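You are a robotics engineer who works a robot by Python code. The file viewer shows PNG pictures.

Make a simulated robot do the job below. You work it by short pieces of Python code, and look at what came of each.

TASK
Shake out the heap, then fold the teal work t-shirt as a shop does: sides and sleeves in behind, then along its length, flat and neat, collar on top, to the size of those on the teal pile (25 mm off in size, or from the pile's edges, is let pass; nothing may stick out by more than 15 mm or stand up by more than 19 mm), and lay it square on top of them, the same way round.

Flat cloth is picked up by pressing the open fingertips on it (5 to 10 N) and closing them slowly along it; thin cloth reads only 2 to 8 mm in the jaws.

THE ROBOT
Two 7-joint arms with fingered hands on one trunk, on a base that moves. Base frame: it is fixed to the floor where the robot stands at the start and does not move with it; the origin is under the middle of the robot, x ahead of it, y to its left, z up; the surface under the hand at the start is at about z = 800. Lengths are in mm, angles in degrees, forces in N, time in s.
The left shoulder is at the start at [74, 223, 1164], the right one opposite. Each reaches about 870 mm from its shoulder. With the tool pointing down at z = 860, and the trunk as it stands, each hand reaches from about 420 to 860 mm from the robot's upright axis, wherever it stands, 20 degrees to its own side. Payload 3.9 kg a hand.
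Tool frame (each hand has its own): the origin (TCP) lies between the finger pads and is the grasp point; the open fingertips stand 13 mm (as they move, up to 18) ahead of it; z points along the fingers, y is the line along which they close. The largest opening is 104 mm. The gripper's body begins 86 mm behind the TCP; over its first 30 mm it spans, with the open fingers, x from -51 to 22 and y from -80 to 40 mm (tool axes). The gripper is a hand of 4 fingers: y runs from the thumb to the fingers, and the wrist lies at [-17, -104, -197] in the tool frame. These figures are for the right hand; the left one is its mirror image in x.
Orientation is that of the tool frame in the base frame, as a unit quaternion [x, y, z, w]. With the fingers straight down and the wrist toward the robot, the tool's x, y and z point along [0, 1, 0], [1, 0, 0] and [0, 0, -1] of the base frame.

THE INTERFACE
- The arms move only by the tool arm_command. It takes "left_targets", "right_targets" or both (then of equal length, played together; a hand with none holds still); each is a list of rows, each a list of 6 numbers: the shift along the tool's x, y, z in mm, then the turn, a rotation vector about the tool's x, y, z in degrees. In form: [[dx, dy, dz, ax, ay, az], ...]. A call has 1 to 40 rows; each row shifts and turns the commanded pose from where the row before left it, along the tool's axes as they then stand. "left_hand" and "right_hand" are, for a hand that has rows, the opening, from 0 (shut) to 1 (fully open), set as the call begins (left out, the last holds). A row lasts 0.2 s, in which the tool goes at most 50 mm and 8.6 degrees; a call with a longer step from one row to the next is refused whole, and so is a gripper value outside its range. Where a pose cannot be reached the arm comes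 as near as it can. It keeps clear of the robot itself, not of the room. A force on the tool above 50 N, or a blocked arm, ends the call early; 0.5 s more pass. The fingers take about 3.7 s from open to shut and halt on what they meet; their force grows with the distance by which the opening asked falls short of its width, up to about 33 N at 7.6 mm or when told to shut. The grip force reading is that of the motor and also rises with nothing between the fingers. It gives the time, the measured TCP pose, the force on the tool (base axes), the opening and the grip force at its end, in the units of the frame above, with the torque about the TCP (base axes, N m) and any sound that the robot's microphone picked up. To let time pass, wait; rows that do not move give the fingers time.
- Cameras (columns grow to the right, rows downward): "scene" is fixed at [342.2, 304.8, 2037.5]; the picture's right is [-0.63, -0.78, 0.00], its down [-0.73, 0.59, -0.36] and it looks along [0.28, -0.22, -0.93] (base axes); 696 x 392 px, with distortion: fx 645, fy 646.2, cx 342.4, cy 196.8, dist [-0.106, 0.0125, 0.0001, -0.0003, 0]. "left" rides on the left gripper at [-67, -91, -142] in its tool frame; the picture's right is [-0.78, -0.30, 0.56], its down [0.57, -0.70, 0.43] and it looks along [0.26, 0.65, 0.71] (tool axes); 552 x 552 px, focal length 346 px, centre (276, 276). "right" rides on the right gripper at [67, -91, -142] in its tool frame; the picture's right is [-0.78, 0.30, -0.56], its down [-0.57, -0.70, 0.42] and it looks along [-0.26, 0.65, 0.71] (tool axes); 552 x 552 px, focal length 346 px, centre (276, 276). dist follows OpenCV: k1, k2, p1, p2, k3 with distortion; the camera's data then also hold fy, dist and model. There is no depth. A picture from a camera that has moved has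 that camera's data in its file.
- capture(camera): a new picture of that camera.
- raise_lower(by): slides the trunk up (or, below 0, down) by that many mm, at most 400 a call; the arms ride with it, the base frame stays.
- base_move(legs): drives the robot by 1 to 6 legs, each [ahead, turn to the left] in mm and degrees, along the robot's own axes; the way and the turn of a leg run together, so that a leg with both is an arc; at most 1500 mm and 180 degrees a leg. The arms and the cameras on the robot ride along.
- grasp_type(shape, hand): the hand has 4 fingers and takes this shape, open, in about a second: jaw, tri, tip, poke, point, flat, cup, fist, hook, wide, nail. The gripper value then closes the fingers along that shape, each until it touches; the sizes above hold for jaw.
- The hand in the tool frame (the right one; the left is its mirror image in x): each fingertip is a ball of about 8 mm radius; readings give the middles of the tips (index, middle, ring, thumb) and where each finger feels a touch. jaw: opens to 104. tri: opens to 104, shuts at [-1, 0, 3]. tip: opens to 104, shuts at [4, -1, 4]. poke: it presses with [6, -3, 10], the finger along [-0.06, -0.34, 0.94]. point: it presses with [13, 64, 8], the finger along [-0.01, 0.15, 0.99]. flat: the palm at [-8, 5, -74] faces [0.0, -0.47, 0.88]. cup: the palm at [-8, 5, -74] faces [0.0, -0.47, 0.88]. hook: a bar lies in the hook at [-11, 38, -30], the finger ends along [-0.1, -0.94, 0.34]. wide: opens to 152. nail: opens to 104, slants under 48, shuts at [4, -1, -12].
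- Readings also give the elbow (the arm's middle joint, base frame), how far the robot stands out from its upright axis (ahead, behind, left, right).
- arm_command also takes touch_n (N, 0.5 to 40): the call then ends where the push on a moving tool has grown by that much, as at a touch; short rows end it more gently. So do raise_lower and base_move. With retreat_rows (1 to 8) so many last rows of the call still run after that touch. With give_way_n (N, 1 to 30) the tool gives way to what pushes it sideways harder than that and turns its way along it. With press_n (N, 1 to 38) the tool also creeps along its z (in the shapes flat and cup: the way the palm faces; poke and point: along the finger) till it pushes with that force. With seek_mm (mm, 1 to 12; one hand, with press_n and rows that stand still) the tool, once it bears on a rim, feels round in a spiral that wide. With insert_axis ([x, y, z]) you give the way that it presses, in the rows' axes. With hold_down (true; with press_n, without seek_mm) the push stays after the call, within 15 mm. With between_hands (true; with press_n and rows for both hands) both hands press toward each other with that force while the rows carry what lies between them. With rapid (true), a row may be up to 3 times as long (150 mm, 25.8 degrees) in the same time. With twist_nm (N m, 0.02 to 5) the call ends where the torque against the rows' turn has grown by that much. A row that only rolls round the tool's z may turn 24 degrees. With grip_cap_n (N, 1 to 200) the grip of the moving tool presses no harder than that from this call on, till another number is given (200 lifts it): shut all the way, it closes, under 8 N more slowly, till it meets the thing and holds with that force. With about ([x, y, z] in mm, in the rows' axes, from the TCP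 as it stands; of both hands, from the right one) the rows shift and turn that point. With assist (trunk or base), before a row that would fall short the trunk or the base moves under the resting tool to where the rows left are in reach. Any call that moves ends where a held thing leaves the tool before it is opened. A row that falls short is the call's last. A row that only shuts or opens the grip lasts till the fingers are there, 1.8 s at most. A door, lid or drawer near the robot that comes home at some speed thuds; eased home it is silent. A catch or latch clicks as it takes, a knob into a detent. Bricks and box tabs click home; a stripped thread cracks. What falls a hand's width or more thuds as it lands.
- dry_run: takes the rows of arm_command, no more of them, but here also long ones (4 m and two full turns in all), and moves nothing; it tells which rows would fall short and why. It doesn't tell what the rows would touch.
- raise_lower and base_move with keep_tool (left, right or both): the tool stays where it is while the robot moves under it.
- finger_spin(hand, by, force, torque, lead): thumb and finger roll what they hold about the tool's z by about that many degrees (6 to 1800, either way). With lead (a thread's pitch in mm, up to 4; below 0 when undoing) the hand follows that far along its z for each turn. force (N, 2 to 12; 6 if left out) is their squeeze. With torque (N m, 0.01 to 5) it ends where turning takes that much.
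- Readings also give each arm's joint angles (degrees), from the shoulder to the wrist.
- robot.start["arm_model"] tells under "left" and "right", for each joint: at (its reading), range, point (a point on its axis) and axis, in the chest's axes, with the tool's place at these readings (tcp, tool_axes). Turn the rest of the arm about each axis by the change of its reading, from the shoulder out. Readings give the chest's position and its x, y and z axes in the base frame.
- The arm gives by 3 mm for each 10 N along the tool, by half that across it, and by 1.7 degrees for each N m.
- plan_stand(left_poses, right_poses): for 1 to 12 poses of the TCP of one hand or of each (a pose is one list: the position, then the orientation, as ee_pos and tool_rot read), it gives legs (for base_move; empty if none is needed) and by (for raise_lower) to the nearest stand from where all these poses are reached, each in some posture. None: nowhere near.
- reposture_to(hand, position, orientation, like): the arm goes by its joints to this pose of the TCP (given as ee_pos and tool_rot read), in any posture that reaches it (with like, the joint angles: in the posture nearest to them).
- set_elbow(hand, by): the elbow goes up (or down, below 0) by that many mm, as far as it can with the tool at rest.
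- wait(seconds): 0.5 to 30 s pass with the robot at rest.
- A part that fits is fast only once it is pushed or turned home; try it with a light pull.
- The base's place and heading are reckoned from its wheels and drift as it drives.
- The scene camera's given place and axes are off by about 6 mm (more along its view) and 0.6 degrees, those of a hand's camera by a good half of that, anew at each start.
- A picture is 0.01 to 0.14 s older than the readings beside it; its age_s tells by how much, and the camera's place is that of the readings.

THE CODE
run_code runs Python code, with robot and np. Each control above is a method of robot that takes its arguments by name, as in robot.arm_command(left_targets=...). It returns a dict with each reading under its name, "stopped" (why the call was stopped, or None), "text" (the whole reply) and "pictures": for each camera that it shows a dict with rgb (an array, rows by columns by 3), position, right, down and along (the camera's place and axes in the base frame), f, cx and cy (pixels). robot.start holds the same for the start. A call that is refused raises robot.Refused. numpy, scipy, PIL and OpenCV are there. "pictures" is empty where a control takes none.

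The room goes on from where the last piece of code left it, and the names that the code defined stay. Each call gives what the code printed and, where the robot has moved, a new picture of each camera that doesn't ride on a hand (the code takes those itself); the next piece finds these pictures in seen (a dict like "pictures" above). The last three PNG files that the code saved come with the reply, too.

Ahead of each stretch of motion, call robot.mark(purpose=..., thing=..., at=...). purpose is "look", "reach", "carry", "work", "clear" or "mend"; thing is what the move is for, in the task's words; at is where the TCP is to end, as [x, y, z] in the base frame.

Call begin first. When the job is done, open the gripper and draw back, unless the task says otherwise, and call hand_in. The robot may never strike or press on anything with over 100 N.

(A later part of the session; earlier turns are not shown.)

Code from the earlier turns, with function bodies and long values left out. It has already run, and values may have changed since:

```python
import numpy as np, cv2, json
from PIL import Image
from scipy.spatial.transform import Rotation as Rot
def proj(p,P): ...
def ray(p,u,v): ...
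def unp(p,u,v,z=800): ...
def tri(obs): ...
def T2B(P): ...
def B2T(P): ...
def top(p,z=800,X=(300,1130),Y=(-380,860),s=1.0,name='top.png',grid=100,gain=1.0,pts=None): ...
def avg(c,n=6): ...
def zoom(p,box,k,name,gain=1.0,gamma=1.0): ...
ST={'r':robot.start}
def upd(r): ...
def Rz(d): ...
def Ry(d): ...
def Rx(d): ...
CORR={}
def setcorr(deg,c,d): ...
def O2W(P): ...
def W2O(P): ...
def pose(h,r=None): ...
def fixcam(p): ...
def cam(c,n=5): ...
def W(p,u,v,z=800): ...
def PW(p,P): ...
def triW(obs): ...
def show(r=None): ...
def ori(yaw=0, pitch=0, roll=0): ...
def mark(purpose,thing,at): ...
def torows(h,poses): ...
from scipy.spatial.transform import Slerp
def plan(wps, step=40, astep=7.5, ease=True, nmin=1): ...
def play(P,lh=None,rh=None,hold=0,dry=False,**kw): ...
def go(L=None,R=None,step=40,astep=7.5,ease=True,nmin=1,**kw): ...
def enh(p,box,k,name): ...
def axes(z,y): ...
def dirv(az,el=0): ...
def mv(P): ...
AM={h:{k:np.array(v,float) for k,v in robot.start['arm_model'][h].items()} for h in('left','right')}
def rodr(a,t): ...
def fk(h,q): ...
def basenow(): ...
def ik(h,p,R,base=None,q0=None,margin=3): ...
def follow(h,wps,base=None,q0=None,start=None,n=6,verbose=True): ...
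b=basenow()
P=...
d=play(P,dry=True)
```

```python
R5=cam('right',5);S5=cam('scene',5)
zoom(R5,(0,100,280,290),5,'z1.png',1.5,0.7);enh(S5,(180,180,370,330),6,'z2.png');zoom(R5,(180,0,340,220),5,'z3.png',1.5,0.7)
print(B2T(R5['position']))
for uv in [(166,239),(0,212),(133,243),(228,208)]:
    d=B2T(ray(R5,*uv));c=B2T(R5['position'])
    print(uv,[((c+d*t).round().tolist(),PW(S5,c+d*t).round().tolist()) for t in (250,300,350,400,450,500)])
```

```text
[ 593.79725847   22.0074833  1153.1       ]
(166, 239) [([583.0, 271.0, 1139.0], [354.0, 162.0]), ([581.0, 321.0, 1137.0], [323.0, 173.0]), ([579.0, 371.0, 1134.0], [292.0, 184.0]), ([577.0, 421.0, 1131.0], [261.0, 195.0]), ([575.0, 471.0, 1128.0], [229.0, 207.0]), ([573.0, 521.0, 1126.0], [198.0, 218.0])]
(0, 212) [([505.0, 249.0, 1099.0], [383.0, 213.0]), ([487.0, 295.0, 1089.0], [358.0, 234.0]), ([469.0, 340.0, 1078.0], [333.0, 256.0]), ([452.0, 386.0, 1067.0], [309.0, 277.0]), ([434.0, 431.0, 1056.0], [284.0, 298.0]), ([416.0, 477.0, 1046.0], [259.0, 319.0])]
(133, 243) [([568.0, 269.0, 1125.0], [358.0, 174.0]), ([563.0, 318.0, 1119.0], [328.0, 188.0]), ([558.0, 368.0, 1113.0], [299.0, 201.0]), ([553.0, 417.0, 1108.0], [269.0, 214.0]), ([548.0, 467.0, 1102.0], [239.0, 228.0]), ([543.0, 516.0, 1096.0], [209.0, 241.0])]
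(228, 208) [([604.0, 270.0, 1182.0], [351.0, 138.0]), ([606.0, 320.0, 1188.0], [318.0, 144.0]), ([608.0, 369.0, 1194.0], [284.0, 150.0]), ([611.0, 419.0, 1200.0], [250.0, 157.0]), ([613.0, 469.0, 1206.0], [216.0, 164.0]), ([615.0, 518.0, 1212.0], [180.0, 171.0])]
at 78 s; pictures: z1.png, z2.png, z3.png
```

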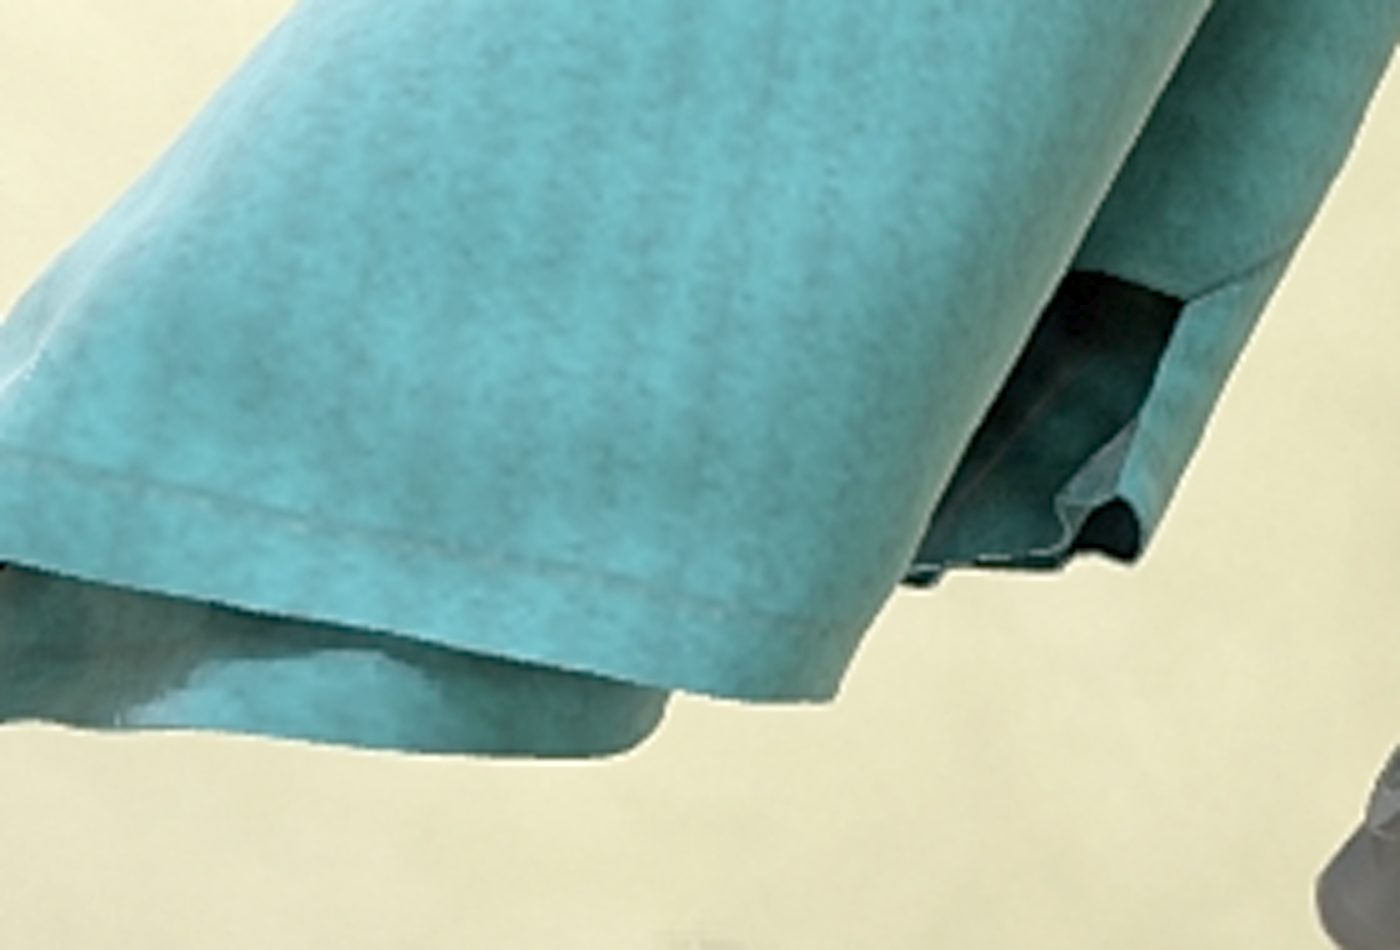

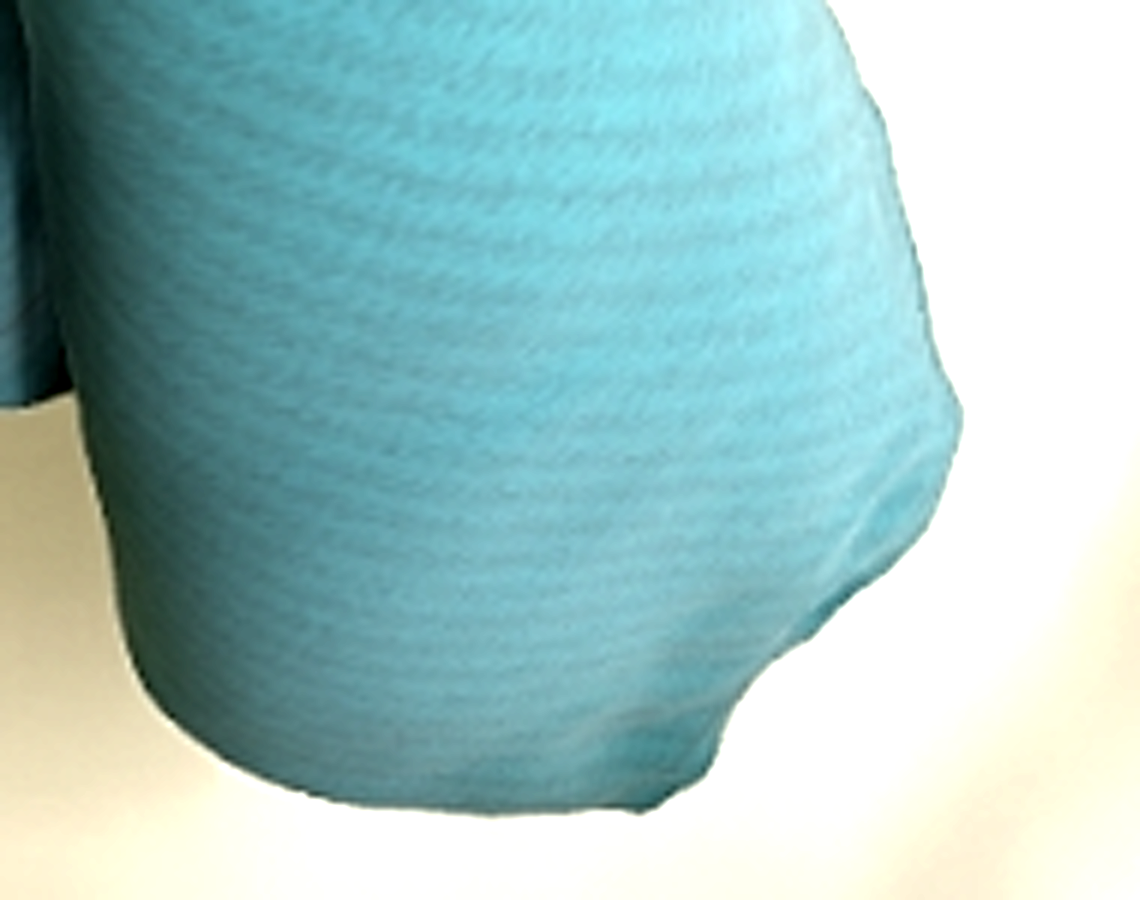

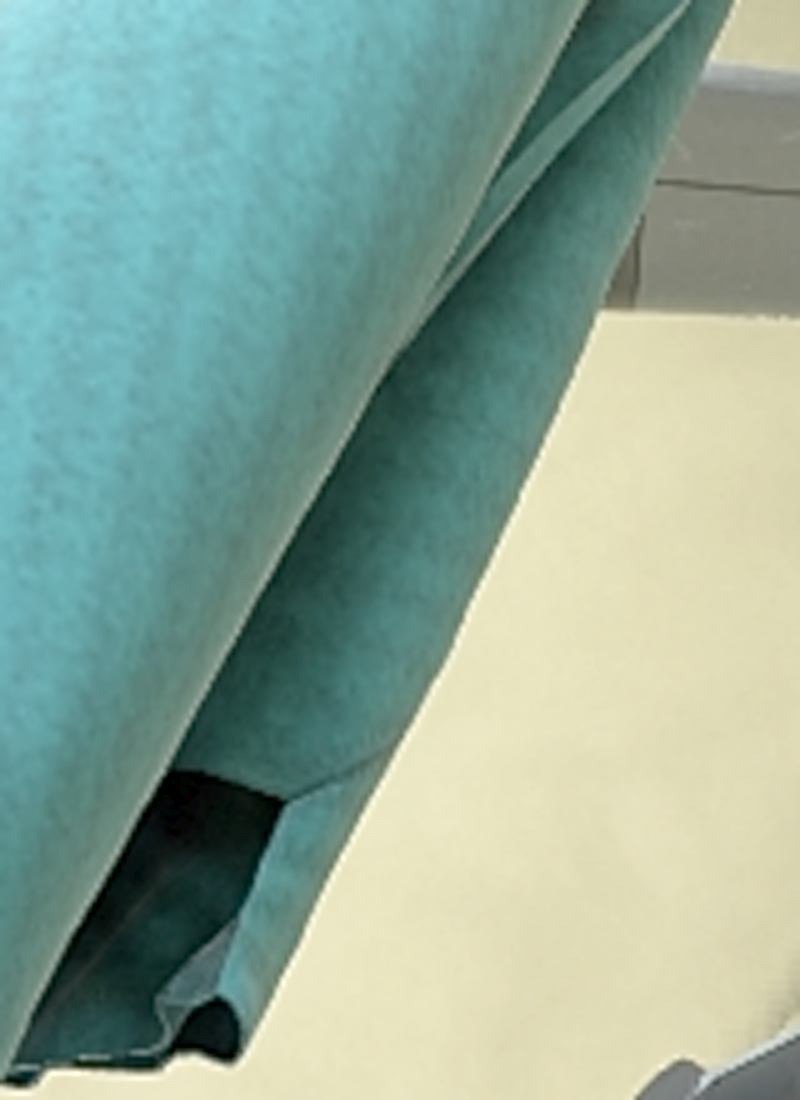

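```python
RH=axes(dirv(110,35),dirv(20,0));Hp=np.array([580,430,1150.])
preH=Hp-130*RH[:,2]+[0,0,-25];print(preH)
follow('right',[(preH,RH),(Hp-[0,0,60],RH),(Hp,RH)])
P=plan({'right':[(preH,RH),(Hp,RH)]},step=30);d=play(P,dry=True)
```

```text
[ 616.42164495  329.93235293 1050.43506327]
right [ 616.  330. 1050.] err 0/0 [ 19   9  -2  67 132 -70   6] elb [ 239.  109. 1033.] wr [570. 152. 924.]
right [ 580.  430. 1090.] err 0/0 [ 13   4 -12  84 127 -55   9] elb [ 205.  138. 1017.] wr [534. 252. 963.]
right [ 580.  430. 1150.] err 0/0 [ 13   8 -15  95 125 -47  18] elb [ 207.  121. 1019.] wr [ 534.  252. 1023.]
every row is in reach
right fingertips at the last pose, as now bent (base frame): [[756.0, 197.0, 1159.0], [756.0, 209.0, 1142.0], [756.0, 220.0, 1122.0], [677.0, 204.0, 1150.0]]
at 78 s; pictures: scene
```

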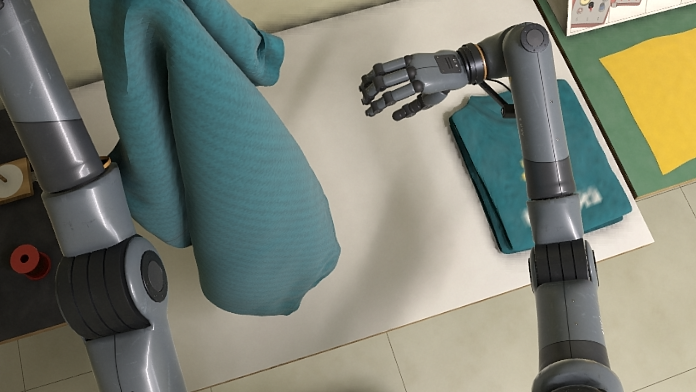

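```python
RH=axes(dirv(125,35),dirv(35,0));preH=Hp-125*RH[:,2]+[0,0,-22]
follow('right',[(preH,RH)])
P=plan({'right':[(preH,RH)]},step=30);d=play(P,dry=True)
if 'every row' in d['text']:
    r=play(P,rh=0.55);show()
    R6=cam('right',4);zoom(R6,(0,0,552,552),2,'z1.png',1.4,0.6);zoom(R6,(0,280,300,552),4,'z2.png',1.6,0.6)
```

```text
right [ 639.  346. 1056.] err 2/2 [ 57   9 -12   5 144 -98  -6] elb [ 384.  151. 1165.] wr [643. 163. 928.]
every row is in reach
right fingertips at the last pose, as now bent (base frame): [[780.0, 108.0, 1066.0], [777.0, 120.0, 1049.0], [774.0, 129.0, 1029.0], [702.0, 94.0, 1057.0]]
t 81.8 stopped None
left [ 524.9  444.1 1700.7] z [-0.87 -0.5  -0.04] y [-0.03 -0.02  1.  ] F [-0.1 -0.5 -1.4] w 0.0 gf 32.9 q [104, 19, 29, 29, 143, -100, -19]
right [ 638.7  345.2 1056. ] z [-0.47  0.67  0.57] y [ 0.82  0.57 -0.  ] F [-0.   0.3 -0.3] w 56.7 gf 0.1 q [40, 9, -2, 38, 132, -87, 6]
base [ 45.9 373.9] -1.2 chest z 1293.5
at 82 s; pictures: scene, z1.png, z2.png
```

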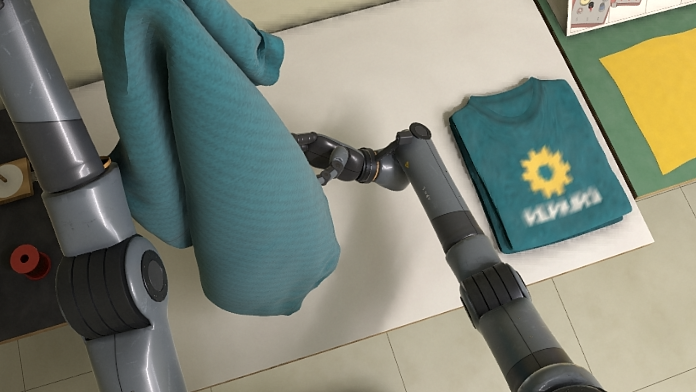

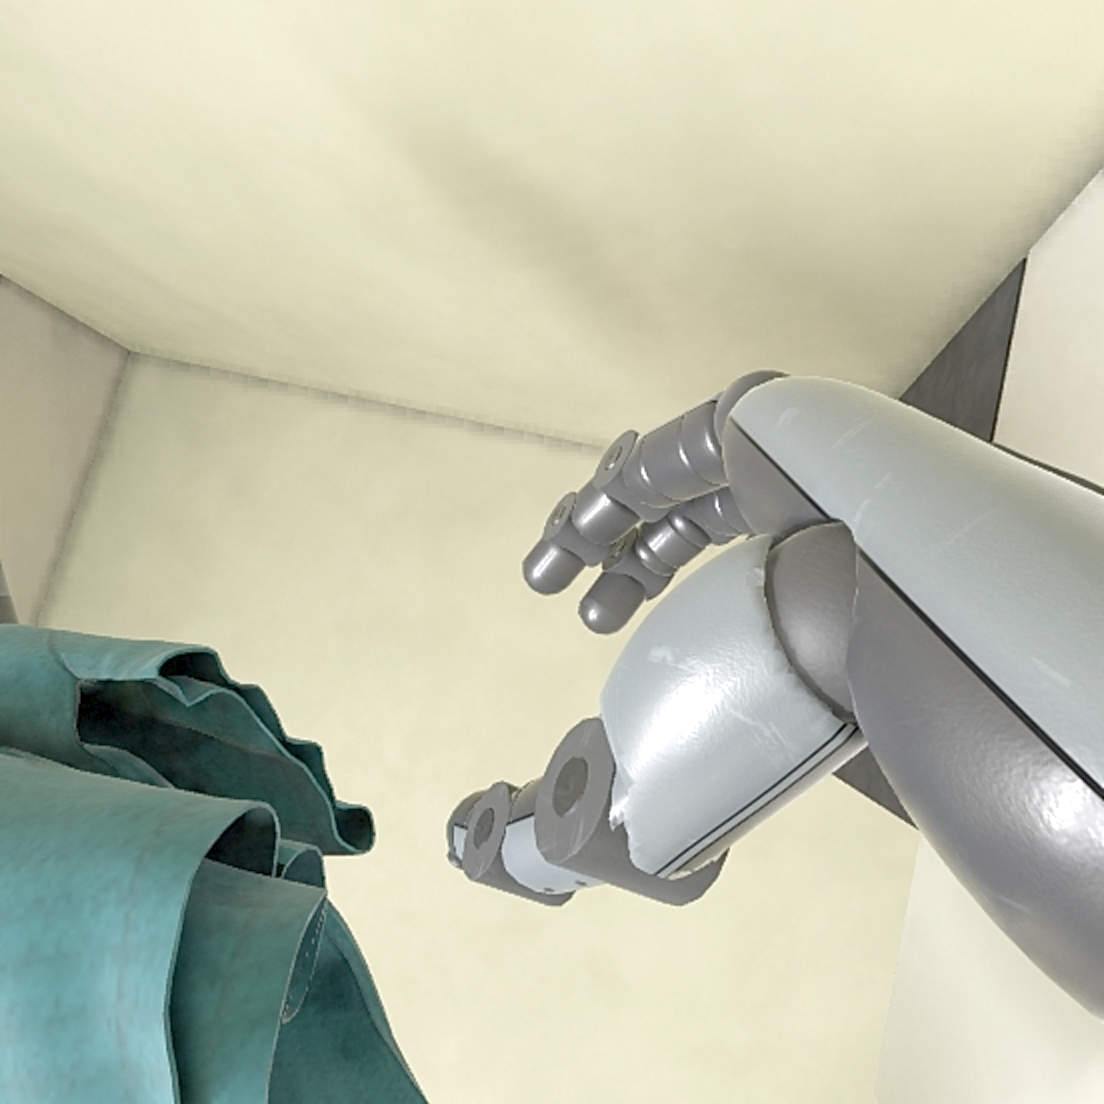

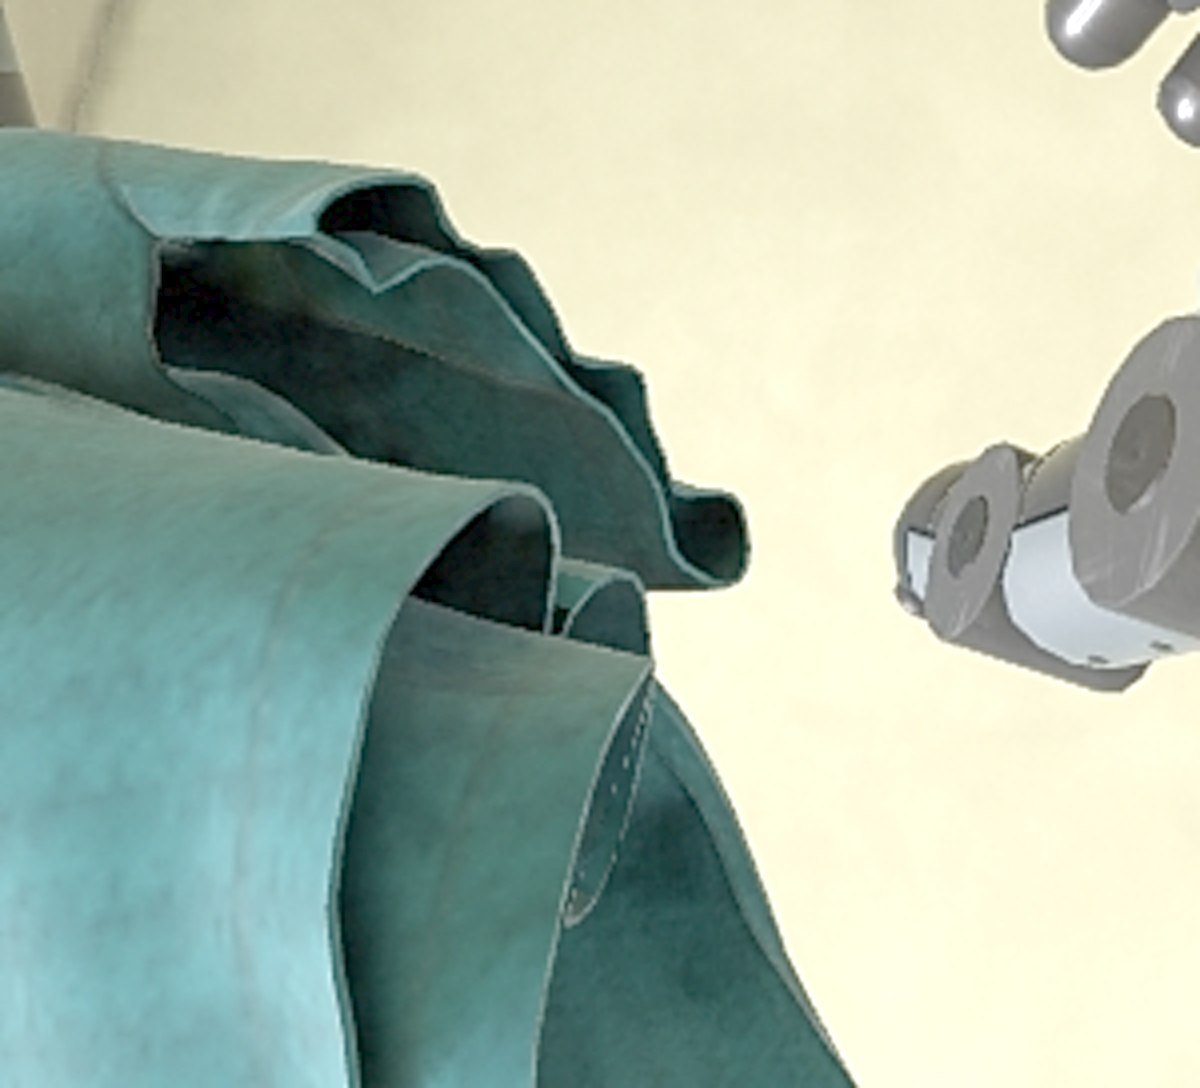

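```python
def curve3d(pa,pts,pb,poly,rng=(120,700)):
    poly=np.array(poly,float);dense=np.concatenate([np.linspace(poly[i],poly[i+1],30) for i in range(len(poly)-1)])
    out=[]
    for uv in pts:
        d=B2T(ray(pa,*uv));c=B2T(pa['position']);ts=np.arange(*rng,1.);P=c+ts[:,None]*d
        U=PW(pb,P);D=np.linalg.norm(U[:,None]-dense[None],axis=2).min(1);i=D.argmin()
        out.append(P[i]);print(uv,P[i].round(),'res %.1f'%D[i],'in b',U[i].round(),'dist to hand %.0f'%np.linalg.norm(P[i]-pose('left')[0]))
    return np.array(out)
o=curve3d(R6,[(88,550),(83,505),(88,468),(100,432),(115,410),(130,401),(138,412),(138,437)],R5,[(0,212),(60,224),(133,238),(150,240),(167,239)])
o2=curve3d(R6,[(133,550),(140,510),(150,470),(162,446),(156,490),(143,511)],R5,[(0,244),(40,246),(100,251),(125,250),(133,240)])
enh(R6,(60,380,220,552),7,'z1.png')
im=R6['rgb'][380:552,60:220];im=cv2.resize(im,None,fx=7,fy=7,interpolation=cv2.INTER_CUBIC)
Image.fromarray(np.clip(255*(im/255.*2.2)**0.5,0,255).astype(np.uint8)).save('z1.png')
```

```text
(88, 550) [ 536.  317. 1110.] res 0.9 in b [ 94. 231.] dist to hand 604
(83, 505) [ 552.  316. 1118.] res 1.0 in b [119. 236.] dist to hand 597
(88, 468) [ 564.  322. 1124.] res 0.1 in b [138. 239.] dist to hand 591
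(100, 432) [ 575.  334. 1131.] res 0.3 in b [156. 239.] dist to hand 582
(115, 410) [ 581.  350. 1136.] res 0.2 in b [167. 239.] dist to hand 575
(130, 401) [ 583.  365. 1136.] res 3.3 in b [170. 239.] dist to hand 573
(138, 412) [ 577.  370. 1132.] res 0.2 in b [162. 239.] dist to hand 576
(138, 437) [ 566.  362. 1124.] res 0.3 in b [147. 239.] dist to hand 584
(133, 550) [ 538.  324. 1093.] res 0.5 in b [ 86. 250.] dist to hand 620
(140, 510) [ 548.  334. 1099.] res 0.3 in b [105. 250.] dist to hand 612
(150, 470) [ 558.  351. 1106.] res 0.3 in b [125. 250.] dist to hand 603
(162, 446) [ 558.  382. 1116.] res 3.4 in b [136. 240.] dist to hand 589
(156, 490) [ 550.  350. 1100.] res 0.2 in b [112. 250.] dist to hand 609
(143, 511) [ 547.  336. 1098.] res 0.4 in b [104. 251.] dist to hand 613
at 82 s; pictures: z1.png
```

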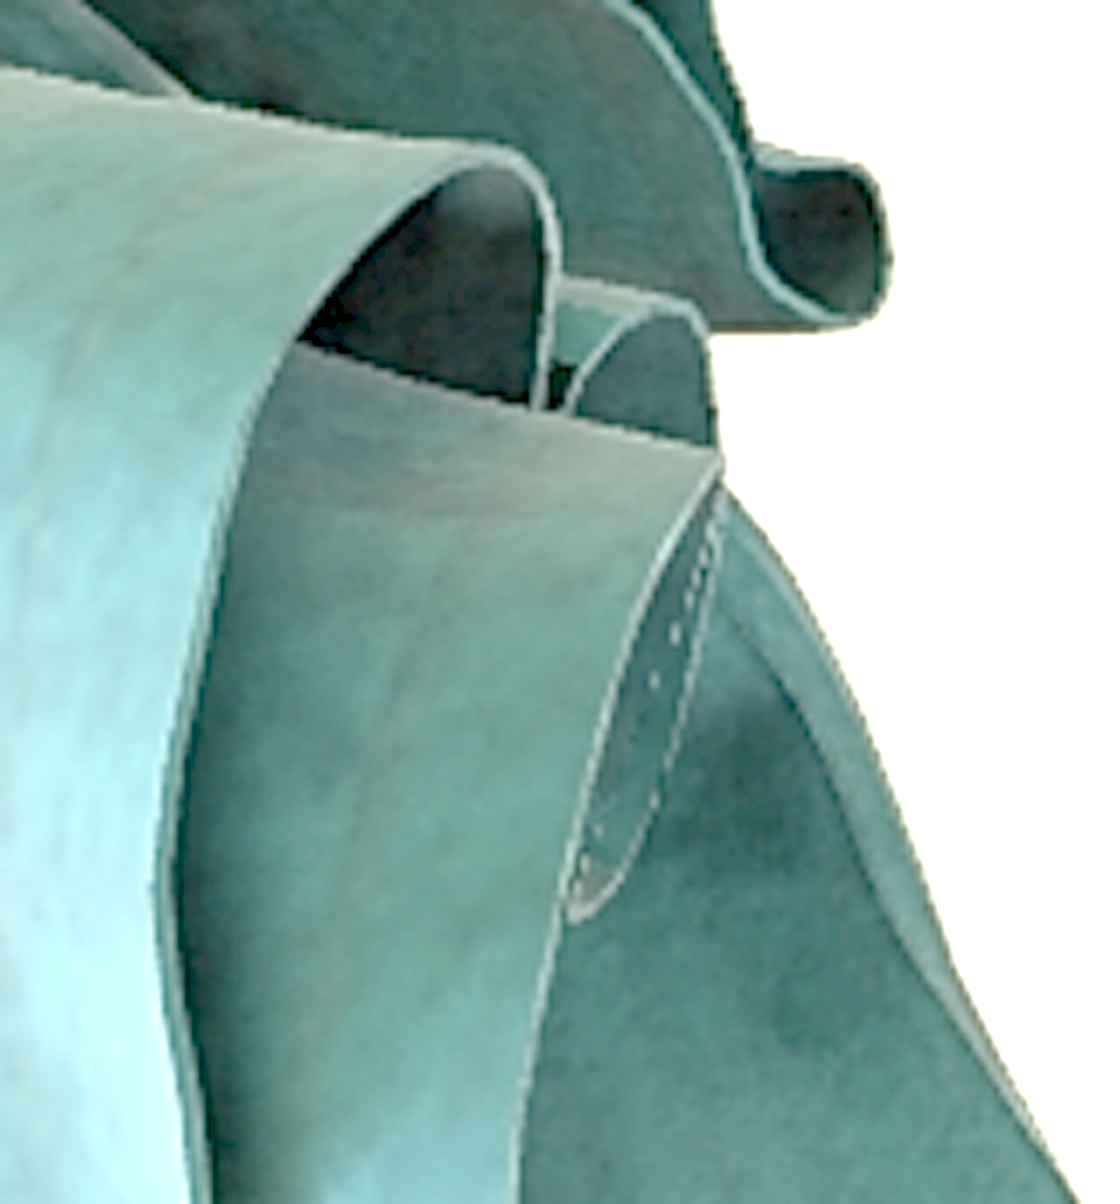

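```python
print(B2T(R6['position']))
for uv in [(158,424),(141,438),(162,446),(142,511),(186,418)]:
    d=B2T(ray(R6,*uv));c=B2T(R6['position'])
    print(uv)
    for t in range(200,420,30):
        P=c+d*t;print('   ',t,P.round(),PW(R5,P).round(),round(np.linalg.norm(P-pose('left')[0])))
```

```text
[ 652.77110507  165.82255698 1030.9       ]
(158, 424)
    200 [ 586.  339. 1104.] [149. 271.] 608
    230 [ 576.  365. 1115.] [150. 253.] 593
    260 [ 565.  391. 1126.] [151. 236.] 578
    290 [ 555.  417. 1137.] [152. 222.] 565
    320 [ 545.  443. 1148.] [153. 209.] 553
    350 [ 535.  469. 1160.] [153. 198.] 542
    380 [ 525.  495. 1171.] [154. 188.] 533
    410 [ 515.  521. 1182.] [154. 179.] 525
(141, 438)
    200 [ 579.  334. 1109.] [145. 263.] 604
    230 [ 568.  360. 1121.] [145. 243.] 588
    260 [ 556.  385. 1132.] [146. 226.] 572
    290 [ 545.  410. 1144.] [147. 211.] 558
    320 [ 534.  436. 1156.] [147. 197.] 545
    350 [ 523.  461. 1167.] [147. 186.] 534
    380 [ 512.  486. 1179.] [148. 175.] 523
    410 [ 501.  511. 1191.] [148. 165.] 515
(162, 446)
    200 [ 577.  338. 1099.] [136. 271.] 614
    230 [ 565.  364. 1109.] [136. 252.] 599
    260 [ 554.  390. 1119.] [136. 235.] 585
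    290 [ 543.  416. 1129.] [136. 221.] 573
    320 [ 531.  441. 1139.] [136. 208.] 562
    350 [ 520.  467. 1149.] [137. 197.] 552
    380 [ 509.  493. 1160.] [137. 186.] 544
    410 [ 497.  519. 1170.] [137. 177.] 537
(142, 511)
    200 [ 553.  327. 1095.] [105. 259.] 618
    230 [ 538.  351. 1104.] [103. 237.] 604
    260 [ 522.  375. 1114.] [101. 219.] 591
    290 [ 507.  399. 1124.] [ 99. 202.] 579
    320 [ 492.  423. 1133.] [ 97. 188.] 569
    350 [ 477.  447. 1143.] [ 96. 175.] 560
    380 [ 462.  471. 1152.] [ 95. 163.] 552
    410 [ 447.  495. 1162.] [ 94. 152.] 547
(186, 418)
    200 [ 591.  345. 1093.] [147. 284.] 619
    230 [ 581.  372. 1102.] [148. 267.] 605
    260 [ 572.  399. 1112.] [149. 251.] 593
    290 [ 563.  426. 1121.] [149. 238.] 581
    320 [ 553.  453. 1130.] [150. 227.] 571
    350 [ 544.  480. 1140.] [150. 216.] 563
    380 [ 535.  507. 1149.] [151. 207.] 555
    410 [ 525.  534. 1158.] [151. 199.] 550
at 82 s; pictures: none, as the robot has not moved
```

```python
def upori(el,az=90): 
    z=dirv(az,el);return axes(z,dirv(az+180,90-el))
for el,az in [(55,90),(45,90),(55,75),(40,75)]:
    RU=upori(el,az);print(el,az)
    follow('right',[([660,370,1110],Slerp([0,1],Rot.from_matrix([RH,RU]))(0.5).as_matrix()),([640,400,1150],RU),([545,400,1155],RU)])
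RU=upori(50,85)
P=plan({'right':[([660,370,1110],Slerp([0,1],Rot.from_matrix([RH,RU]))(0.5).as_matrix()),([640,400,1150],RU),([545,400,1155],RU)]},step=30);d=play(P,dry=True)
```

```text
55 90
right [ 660.  370. 1110.] err 0/0 [ 39  -6  19  35 141 -86 -47] elb [ 317.  189. 1084.] wr [619. 260. 920.]
right [ 640.  400. 1150.] err 31/31 [  52  -17   56   23  130 -112  -97] elb [ 338.  239. 1121.] wr [618. 355. 943.]
right [ 545.  400. 1155.] err 24/0 [  28  -19   14   47  160 -108  -99] elb [ 261.  248. 1061.] wr [562. 373. 934.]
45 90
right [ 660.  370. 1110.] err 0/0 [ 40  -3  17  36 139 -86 -47] elb [ 323.  179. 1088.] wr [630. 242. 929.]
right [ 640.  400. 1150.] err 19/19 [  53  -13   56   22  123 -112  -99] elb [ 349.  224. 1127.] wr [633. 324. 946.]
right [ 545.  400. 1155.] err 11/0 [  23  -20   16   59  149 -102  -94] elb [ 240.  247. 1049.] wr [562. 335. 942.]
55 75
right [ 660.  370. 1110.] err 0/0 [ 34  -8  18  45 140 -81 -52] elb [ 295.  194. 1067.] wr [609. 258. 924.]
right [ 640.  400. 1150.] err 27/27 [  49  -16   48   24  137 -112 -113] elb [ 334.  238. 1116.] wr [616. 354. 942.]
right [ 545.  400. 1155.] err 20/0 [  25  -19   12   51  161 -107 -114] elb [ 250.  247. 1054.] wr [554. 370. 934.]
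40 75
right [ 660.  370. 1110.] err 0/0 [ 33  -4  14  49 137 -79 -49] elb [ 295.  178. 1064.] wr [619. 230. 941.]
right [ 640.  400. 1150.] err 0/0 [  53  -10   46   18  129 -111 -116] elb [ 355.  211. 1130.] wr [634. 315. 944.]
right [ 545.  400. 1155.] err 0/0 [  15  -20   11   71  146  -94 -106] elb [ 207.  245. 1035.] wr [540. 315. 949.]
right hand would fall short: row 13, 14, 15, 16, 17, 19, 20, 21 (row 13: the arm is stretched; short by 4.0 mm and 4.0 degrees; another posture of the arm reaches the last pose; with assist the robot looks for a place from which the rows are in reach)
right fingertips at the last pose, as now bent (base frame): [[653.0, 167.0, 1180.0], [672.0, 158.0, 1180.0], [691.0, 146.0, 1179.0], [686.0, 213.0, 1133.0]]
at 82 s; pictures: scene
```

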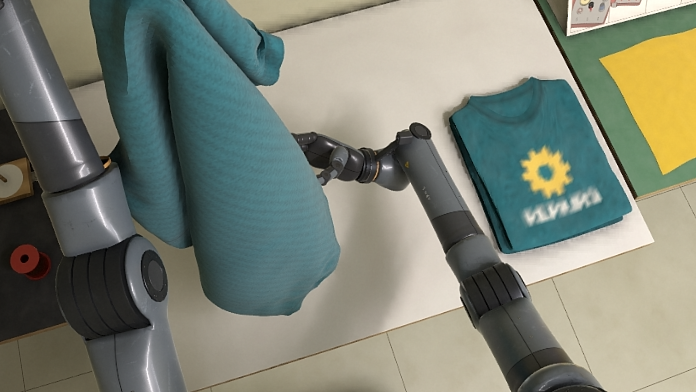

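```python
RU=axes(dirv(90,65),dirv(90,-25));pU=np.array([585,375,1075.])
follow('right',[(pU,RU),([545,400,1155],RU)])
P=plan({'right':[(pU,RU)]},step=25);d=play(P,dry=True)
if 'every row' in d['text']:
    r=play(P,rh=0.4);show()
    R7=cam('right',4);zoom(R7,(0,0,552,552),2,'z1.png',1.4,0.6);zoom(R7,(100,220,400,520),4,'z2.png',1.8,0.55)
```

```text
right [ 585.  375. 1075.] err 0/0 [ 23  17 -20  70 144 -77  78] elb [ 255.   81. 1048.] wr [568. 197. 941.]
right [ 545.  400. 1155.] err 0/0 [ 16  23 -23  95 144 -62  86] elb [ 223.   51. 1042.] wr [ 528.  222. 1021.]
every row is in reach
right fingertips at the last pose, as now bent (base frame): [[723.0, 176.0, 1063.0], [704.0, 184.0, 1063.0], [683.0, 191.0, 1059.0], [690.0, 118.0, 1092.0]]
t 84.5 stopped None
left [ 524.5  444.4 1701. ] z [-0.87 -0.5  -0.04] y [-0.03 -0.02  1.  ] F [-0.2 -0.8 -1.2] w 0.0 gf 33.0 q [104, 19, 29, 29, 143, -100, -19]
right [ 584.9  375.4 1074.5] z [0.   0.43 0.91] y [-0.    0.91 -0.43] F [ 0.1  0.4 -0.1] w 41.2 gf 0.1 q [22, 15, -18, 71, 140, -78, 80]
base [ 45.9 373.9] -1.2 chest z 1292.8
at 85 s; pictures: scene, z1.png, z2.png
```

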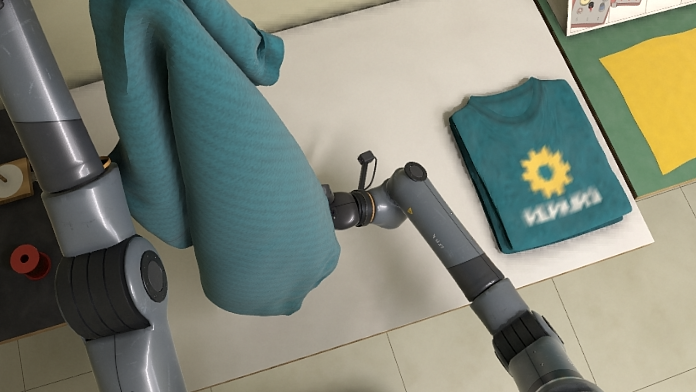

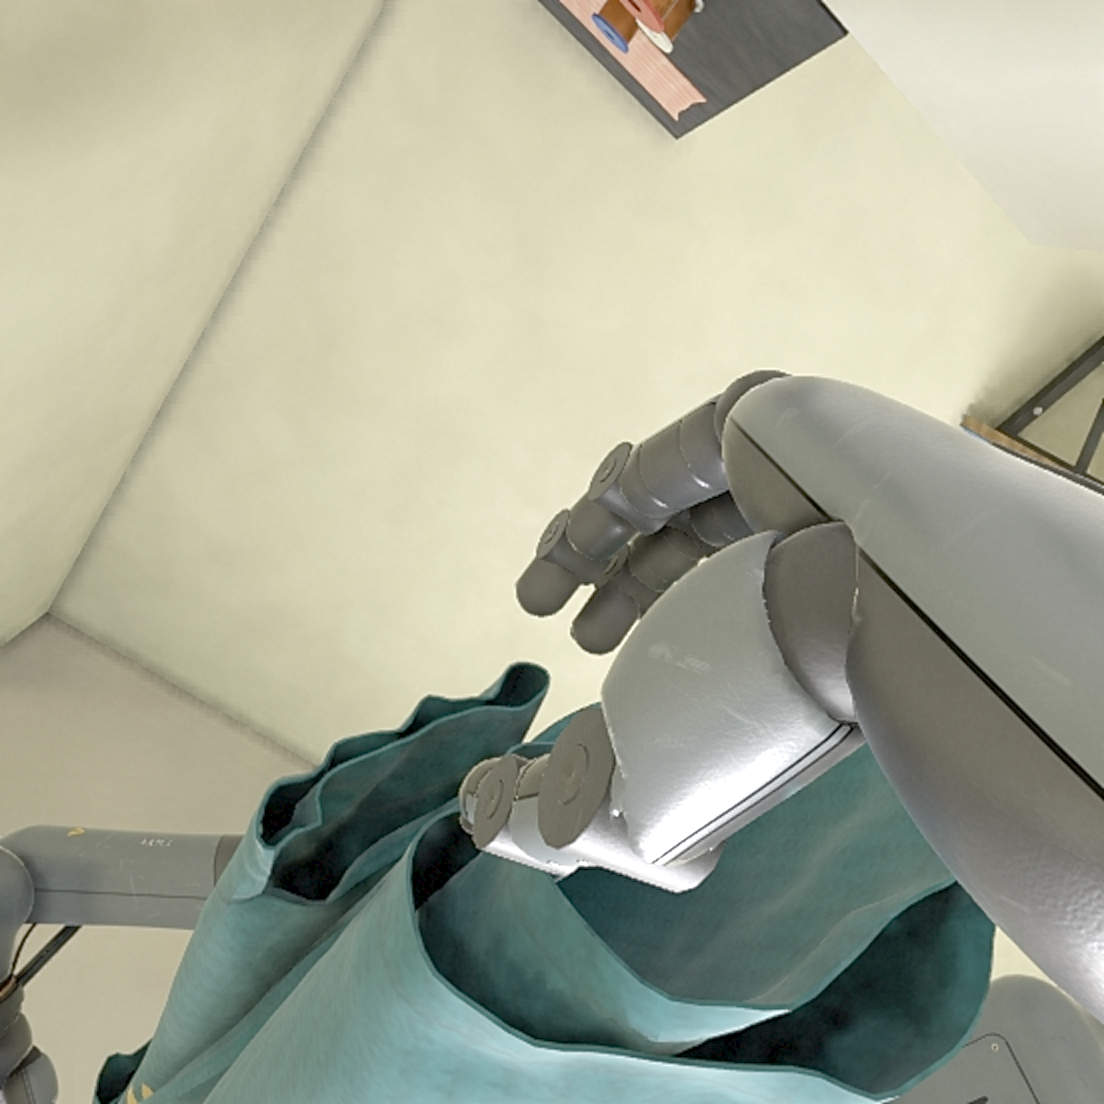

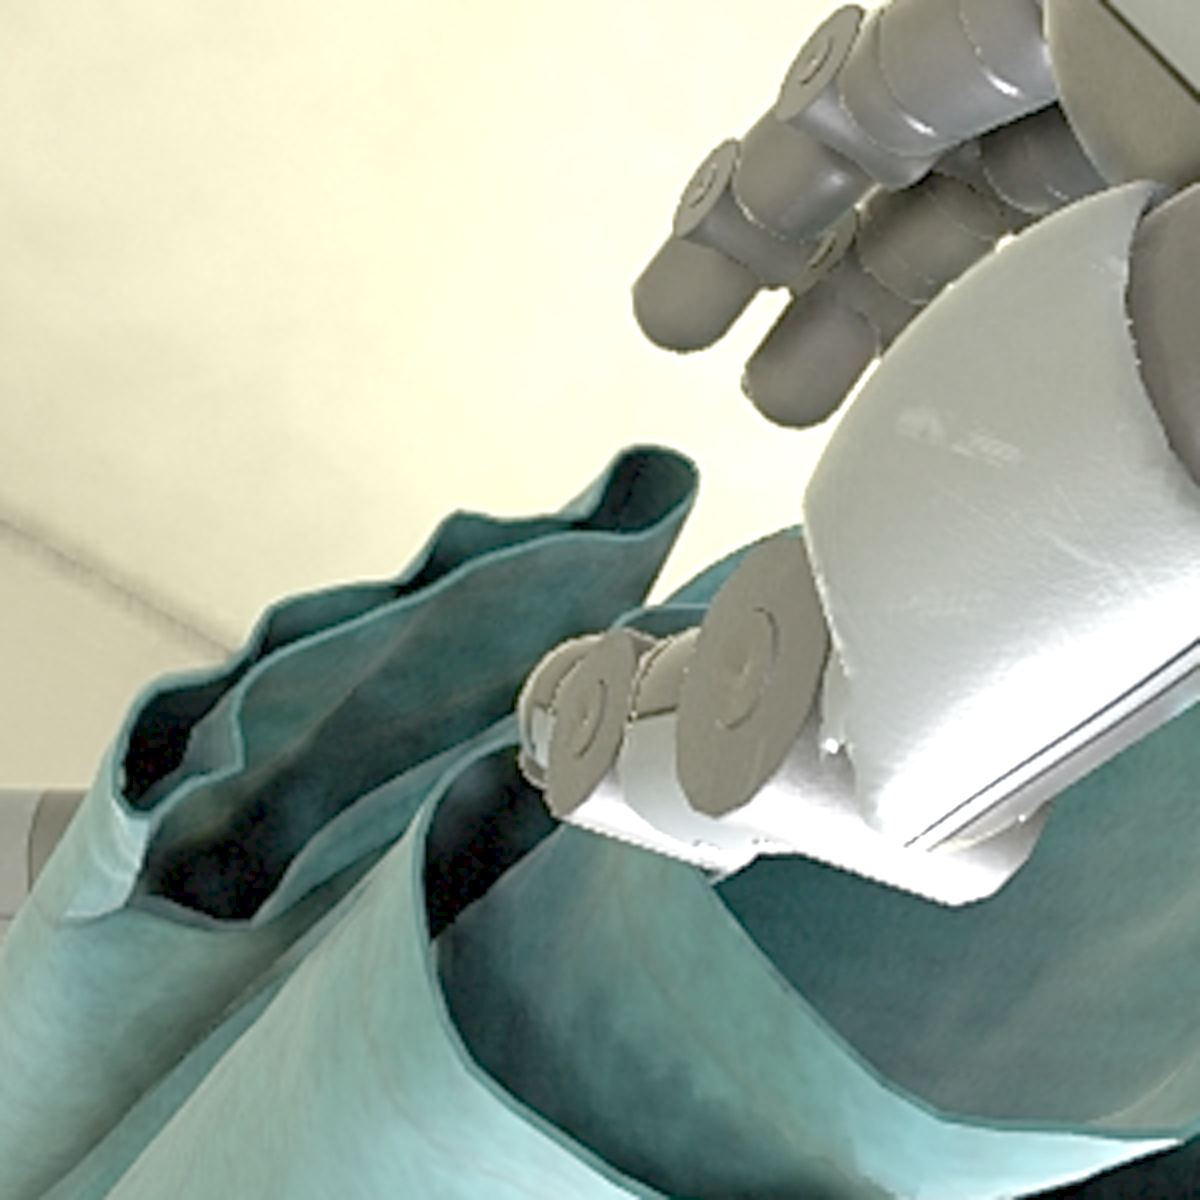

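```python
print(B2T(R7['position']))
print('sleeve tip',triW([(R6,183,415),(R7,263,337)]))
print('sleeve tip2',triW([(R6,100,325),(R7,131,405)]))
o=curve3d(R6,[(142,436),(147,428),(152,424),(157,423),(161,430),(162,442)],R7,[(252,380),(256,374),(262,371),(277,371)])
o=curve3d(R7,[(254,377),(262,371),(276,371)],R6,[(141,438),(147,428),(152,424),(157,423),(161,430),(162,446),(156,490)])
o=curve3d(R7,[(228,404),(213,412),(205,432),(208,462),(217,486)],R6,[(88,550),(83,505),(88,468),(100,432),(115,410),(130,401),(138,412),(138,437)])
o=curve3d(R7,[(279,439),(310,480),(337,499)],R6,[(133,550),(140,510),(150,470),(162,446)])
zoom(R7,(200,330,330,460),8,'z2.png',1.8,0.55);
```

```text
[652.60329518 232.72316864 985.2       ]
sleeve tip (array([ 545.8,  484.8, 1145.1]), [array([ 0.2, -2.1]), array([1.7, 0.9])])
sleeve tip2 (array([ 615.5,  399.8, 1195.1]), [array([ 0.3, -1.1]), array([1. , 0.5])])
(142, 436) [ 504.  508. 1189.] res 0.1 in b [271. 371.] dist to hand 517
(147, 428) [ 524.  482. 1174.] res 0.1 in b [264. 371.] dist to hand 528
(152, 424) [ 538.  459. 1160.] res 0.1 in b [259. 372.] dist to hand 541
(157, 423) [ 546.  444. 1150.] res 0.1 in b [258. 373.] dist to hand 552
(161, 430) [ 540.  447. 1146.] res 0.2 in b [267. 371.] dist to hand 555
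(162, 442) [ 529.  453. 1145.] res 1.4 in b [278. 372.] dist to hand 556
(254, 377) [ 552.  430. 1145.] res 2.3 in b [157. 421.] dist to hand 557
(262, 371) [ 542.  449. 1150.] res 0.1 in b [159. 426.] dist to hand 552
(276, 371) [ 531.  453. 1146.] res 0.1 in b [162. 439.] dist to hand 555
(228, 404) [ 568.  397. 1148.] res 0.1 in b [136. 409.] dist to hand 557
(213, 412) [ 578.  384. 1147.] res 2.5 in b [130. 398.] dist to hand 560
(205, 432) [ 586.  356. 1132.] res 0.9 in b [130. 400.] dist to hand 579
(208, 462) [ 581.  342. 1132.] res 0.2 in b [111. 416.] dist to hand 580
(217, 486) [ 575.  331. 1129.] res 0.5 in b [ 99. 435.] dist to hand 585
(279, 439) [ 556.  353. 1107.] res 0.4 in b [150. 471.] dist to hand 601
(310, 480) [ 545.  332. 1097.] res 0.4 in b [138. 520.] dist to hand 614
(337, 499) [ 536.  324. 1091.] res 7.2 in b [136. 557.] dist to hand 622
at 85 s; pictures: z2.png
```

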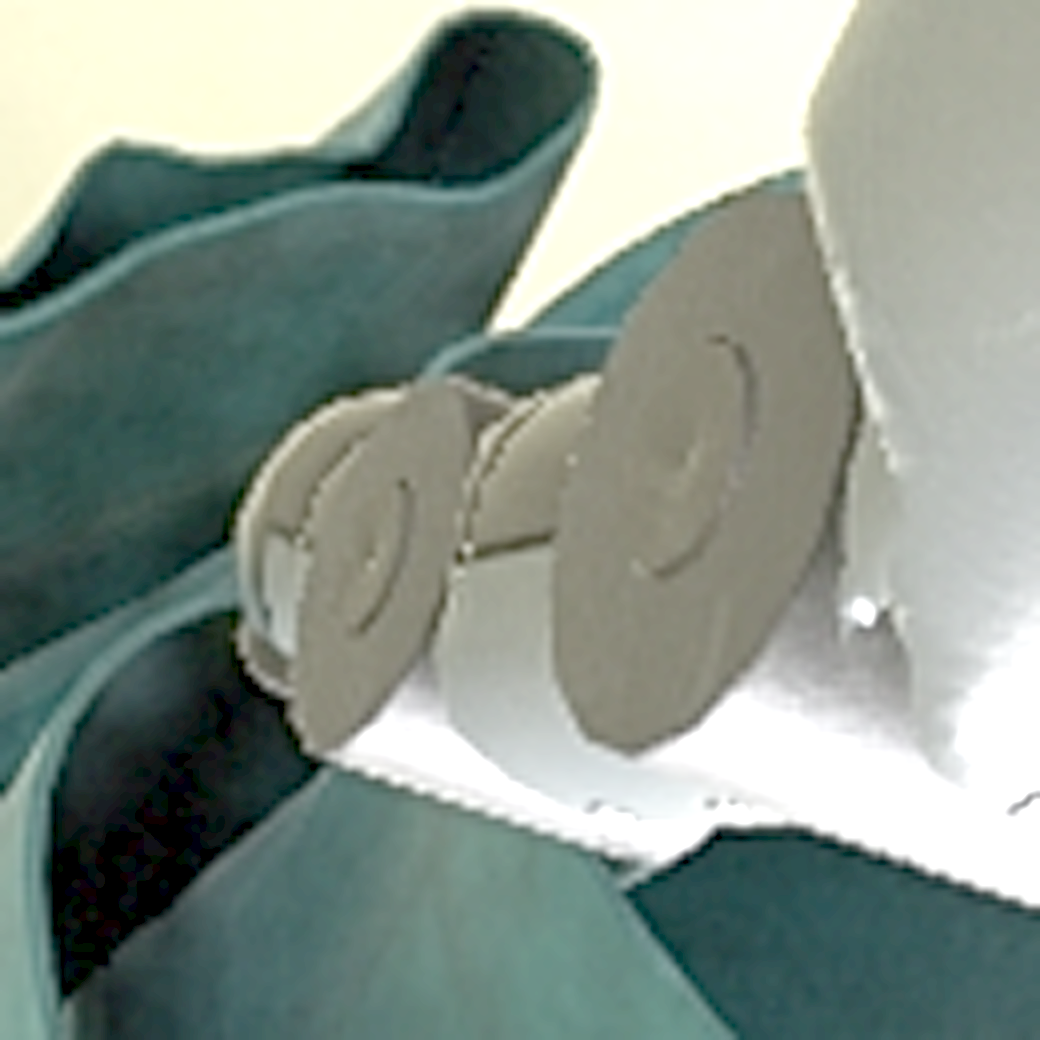

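```python
RU=axes(dirv(100,76),dirv(100,-14))
follow('right',[([537,441,1108],RU),([537,443,1172],RU)])
P=plan({'right':[([562,418,1078],None),([537,441,1108],RU)]},step=18,astep=4);d=play(P,dry=True)
if 'every row' in d['text']:
    r=play(P,rh=0.33);show()
    R8=cam('right',4);zoom(R8,(0,0,552,552),2,'z1.png',1.4,0.6);zoom(R8,(130,250,370,490),5,'z2.png',1.8,0.55)
```

```text
right [ 537.  441. 1108.] err 0/0 [ 21   7 -21  71 144 -82  80] elb [ 247.  133. 1034.] wr [546. 291. 943.]
right [ 537.  443. 1172.] err 0/0 [ 21   9 -22  84 145 -73  87] elb [ 244.  118. 1034.] wr [ 546.  294. 1006.]
every row is in reach
right fingertips at the last pose, as now bent (base frame): [[694.0, 252.0, 1105.0], [675.0, 257.0, 1104.0], [654.0, 260.0, 1101.0], [675.0, 199.0, 1117.0]]
t 86.8 stopped None
left [ 524.7  444.5 1700.9] z [-0.87 -0.5  -0.04] y [-0.03 -0.02  1.  ] F [-0.1 -0.6 -1.4] w 0.0 gf 32.6 q [104, 19, 29, 29, 143, -100, -19]
right [ 537.5  440.9 1107.4] z [-0.04  0.24  0.97] y [-0.16  0.96 -0.24] F [ 0.3  0.4 -0.3] w 33.8 gf 0.1 q [21, 6, -21, 71, 144, -82, 80]
base [ 45.9 373.9] -1.2 chest z 1292.8
at 87 s; pictures: scene, z1.png, z2.png
```

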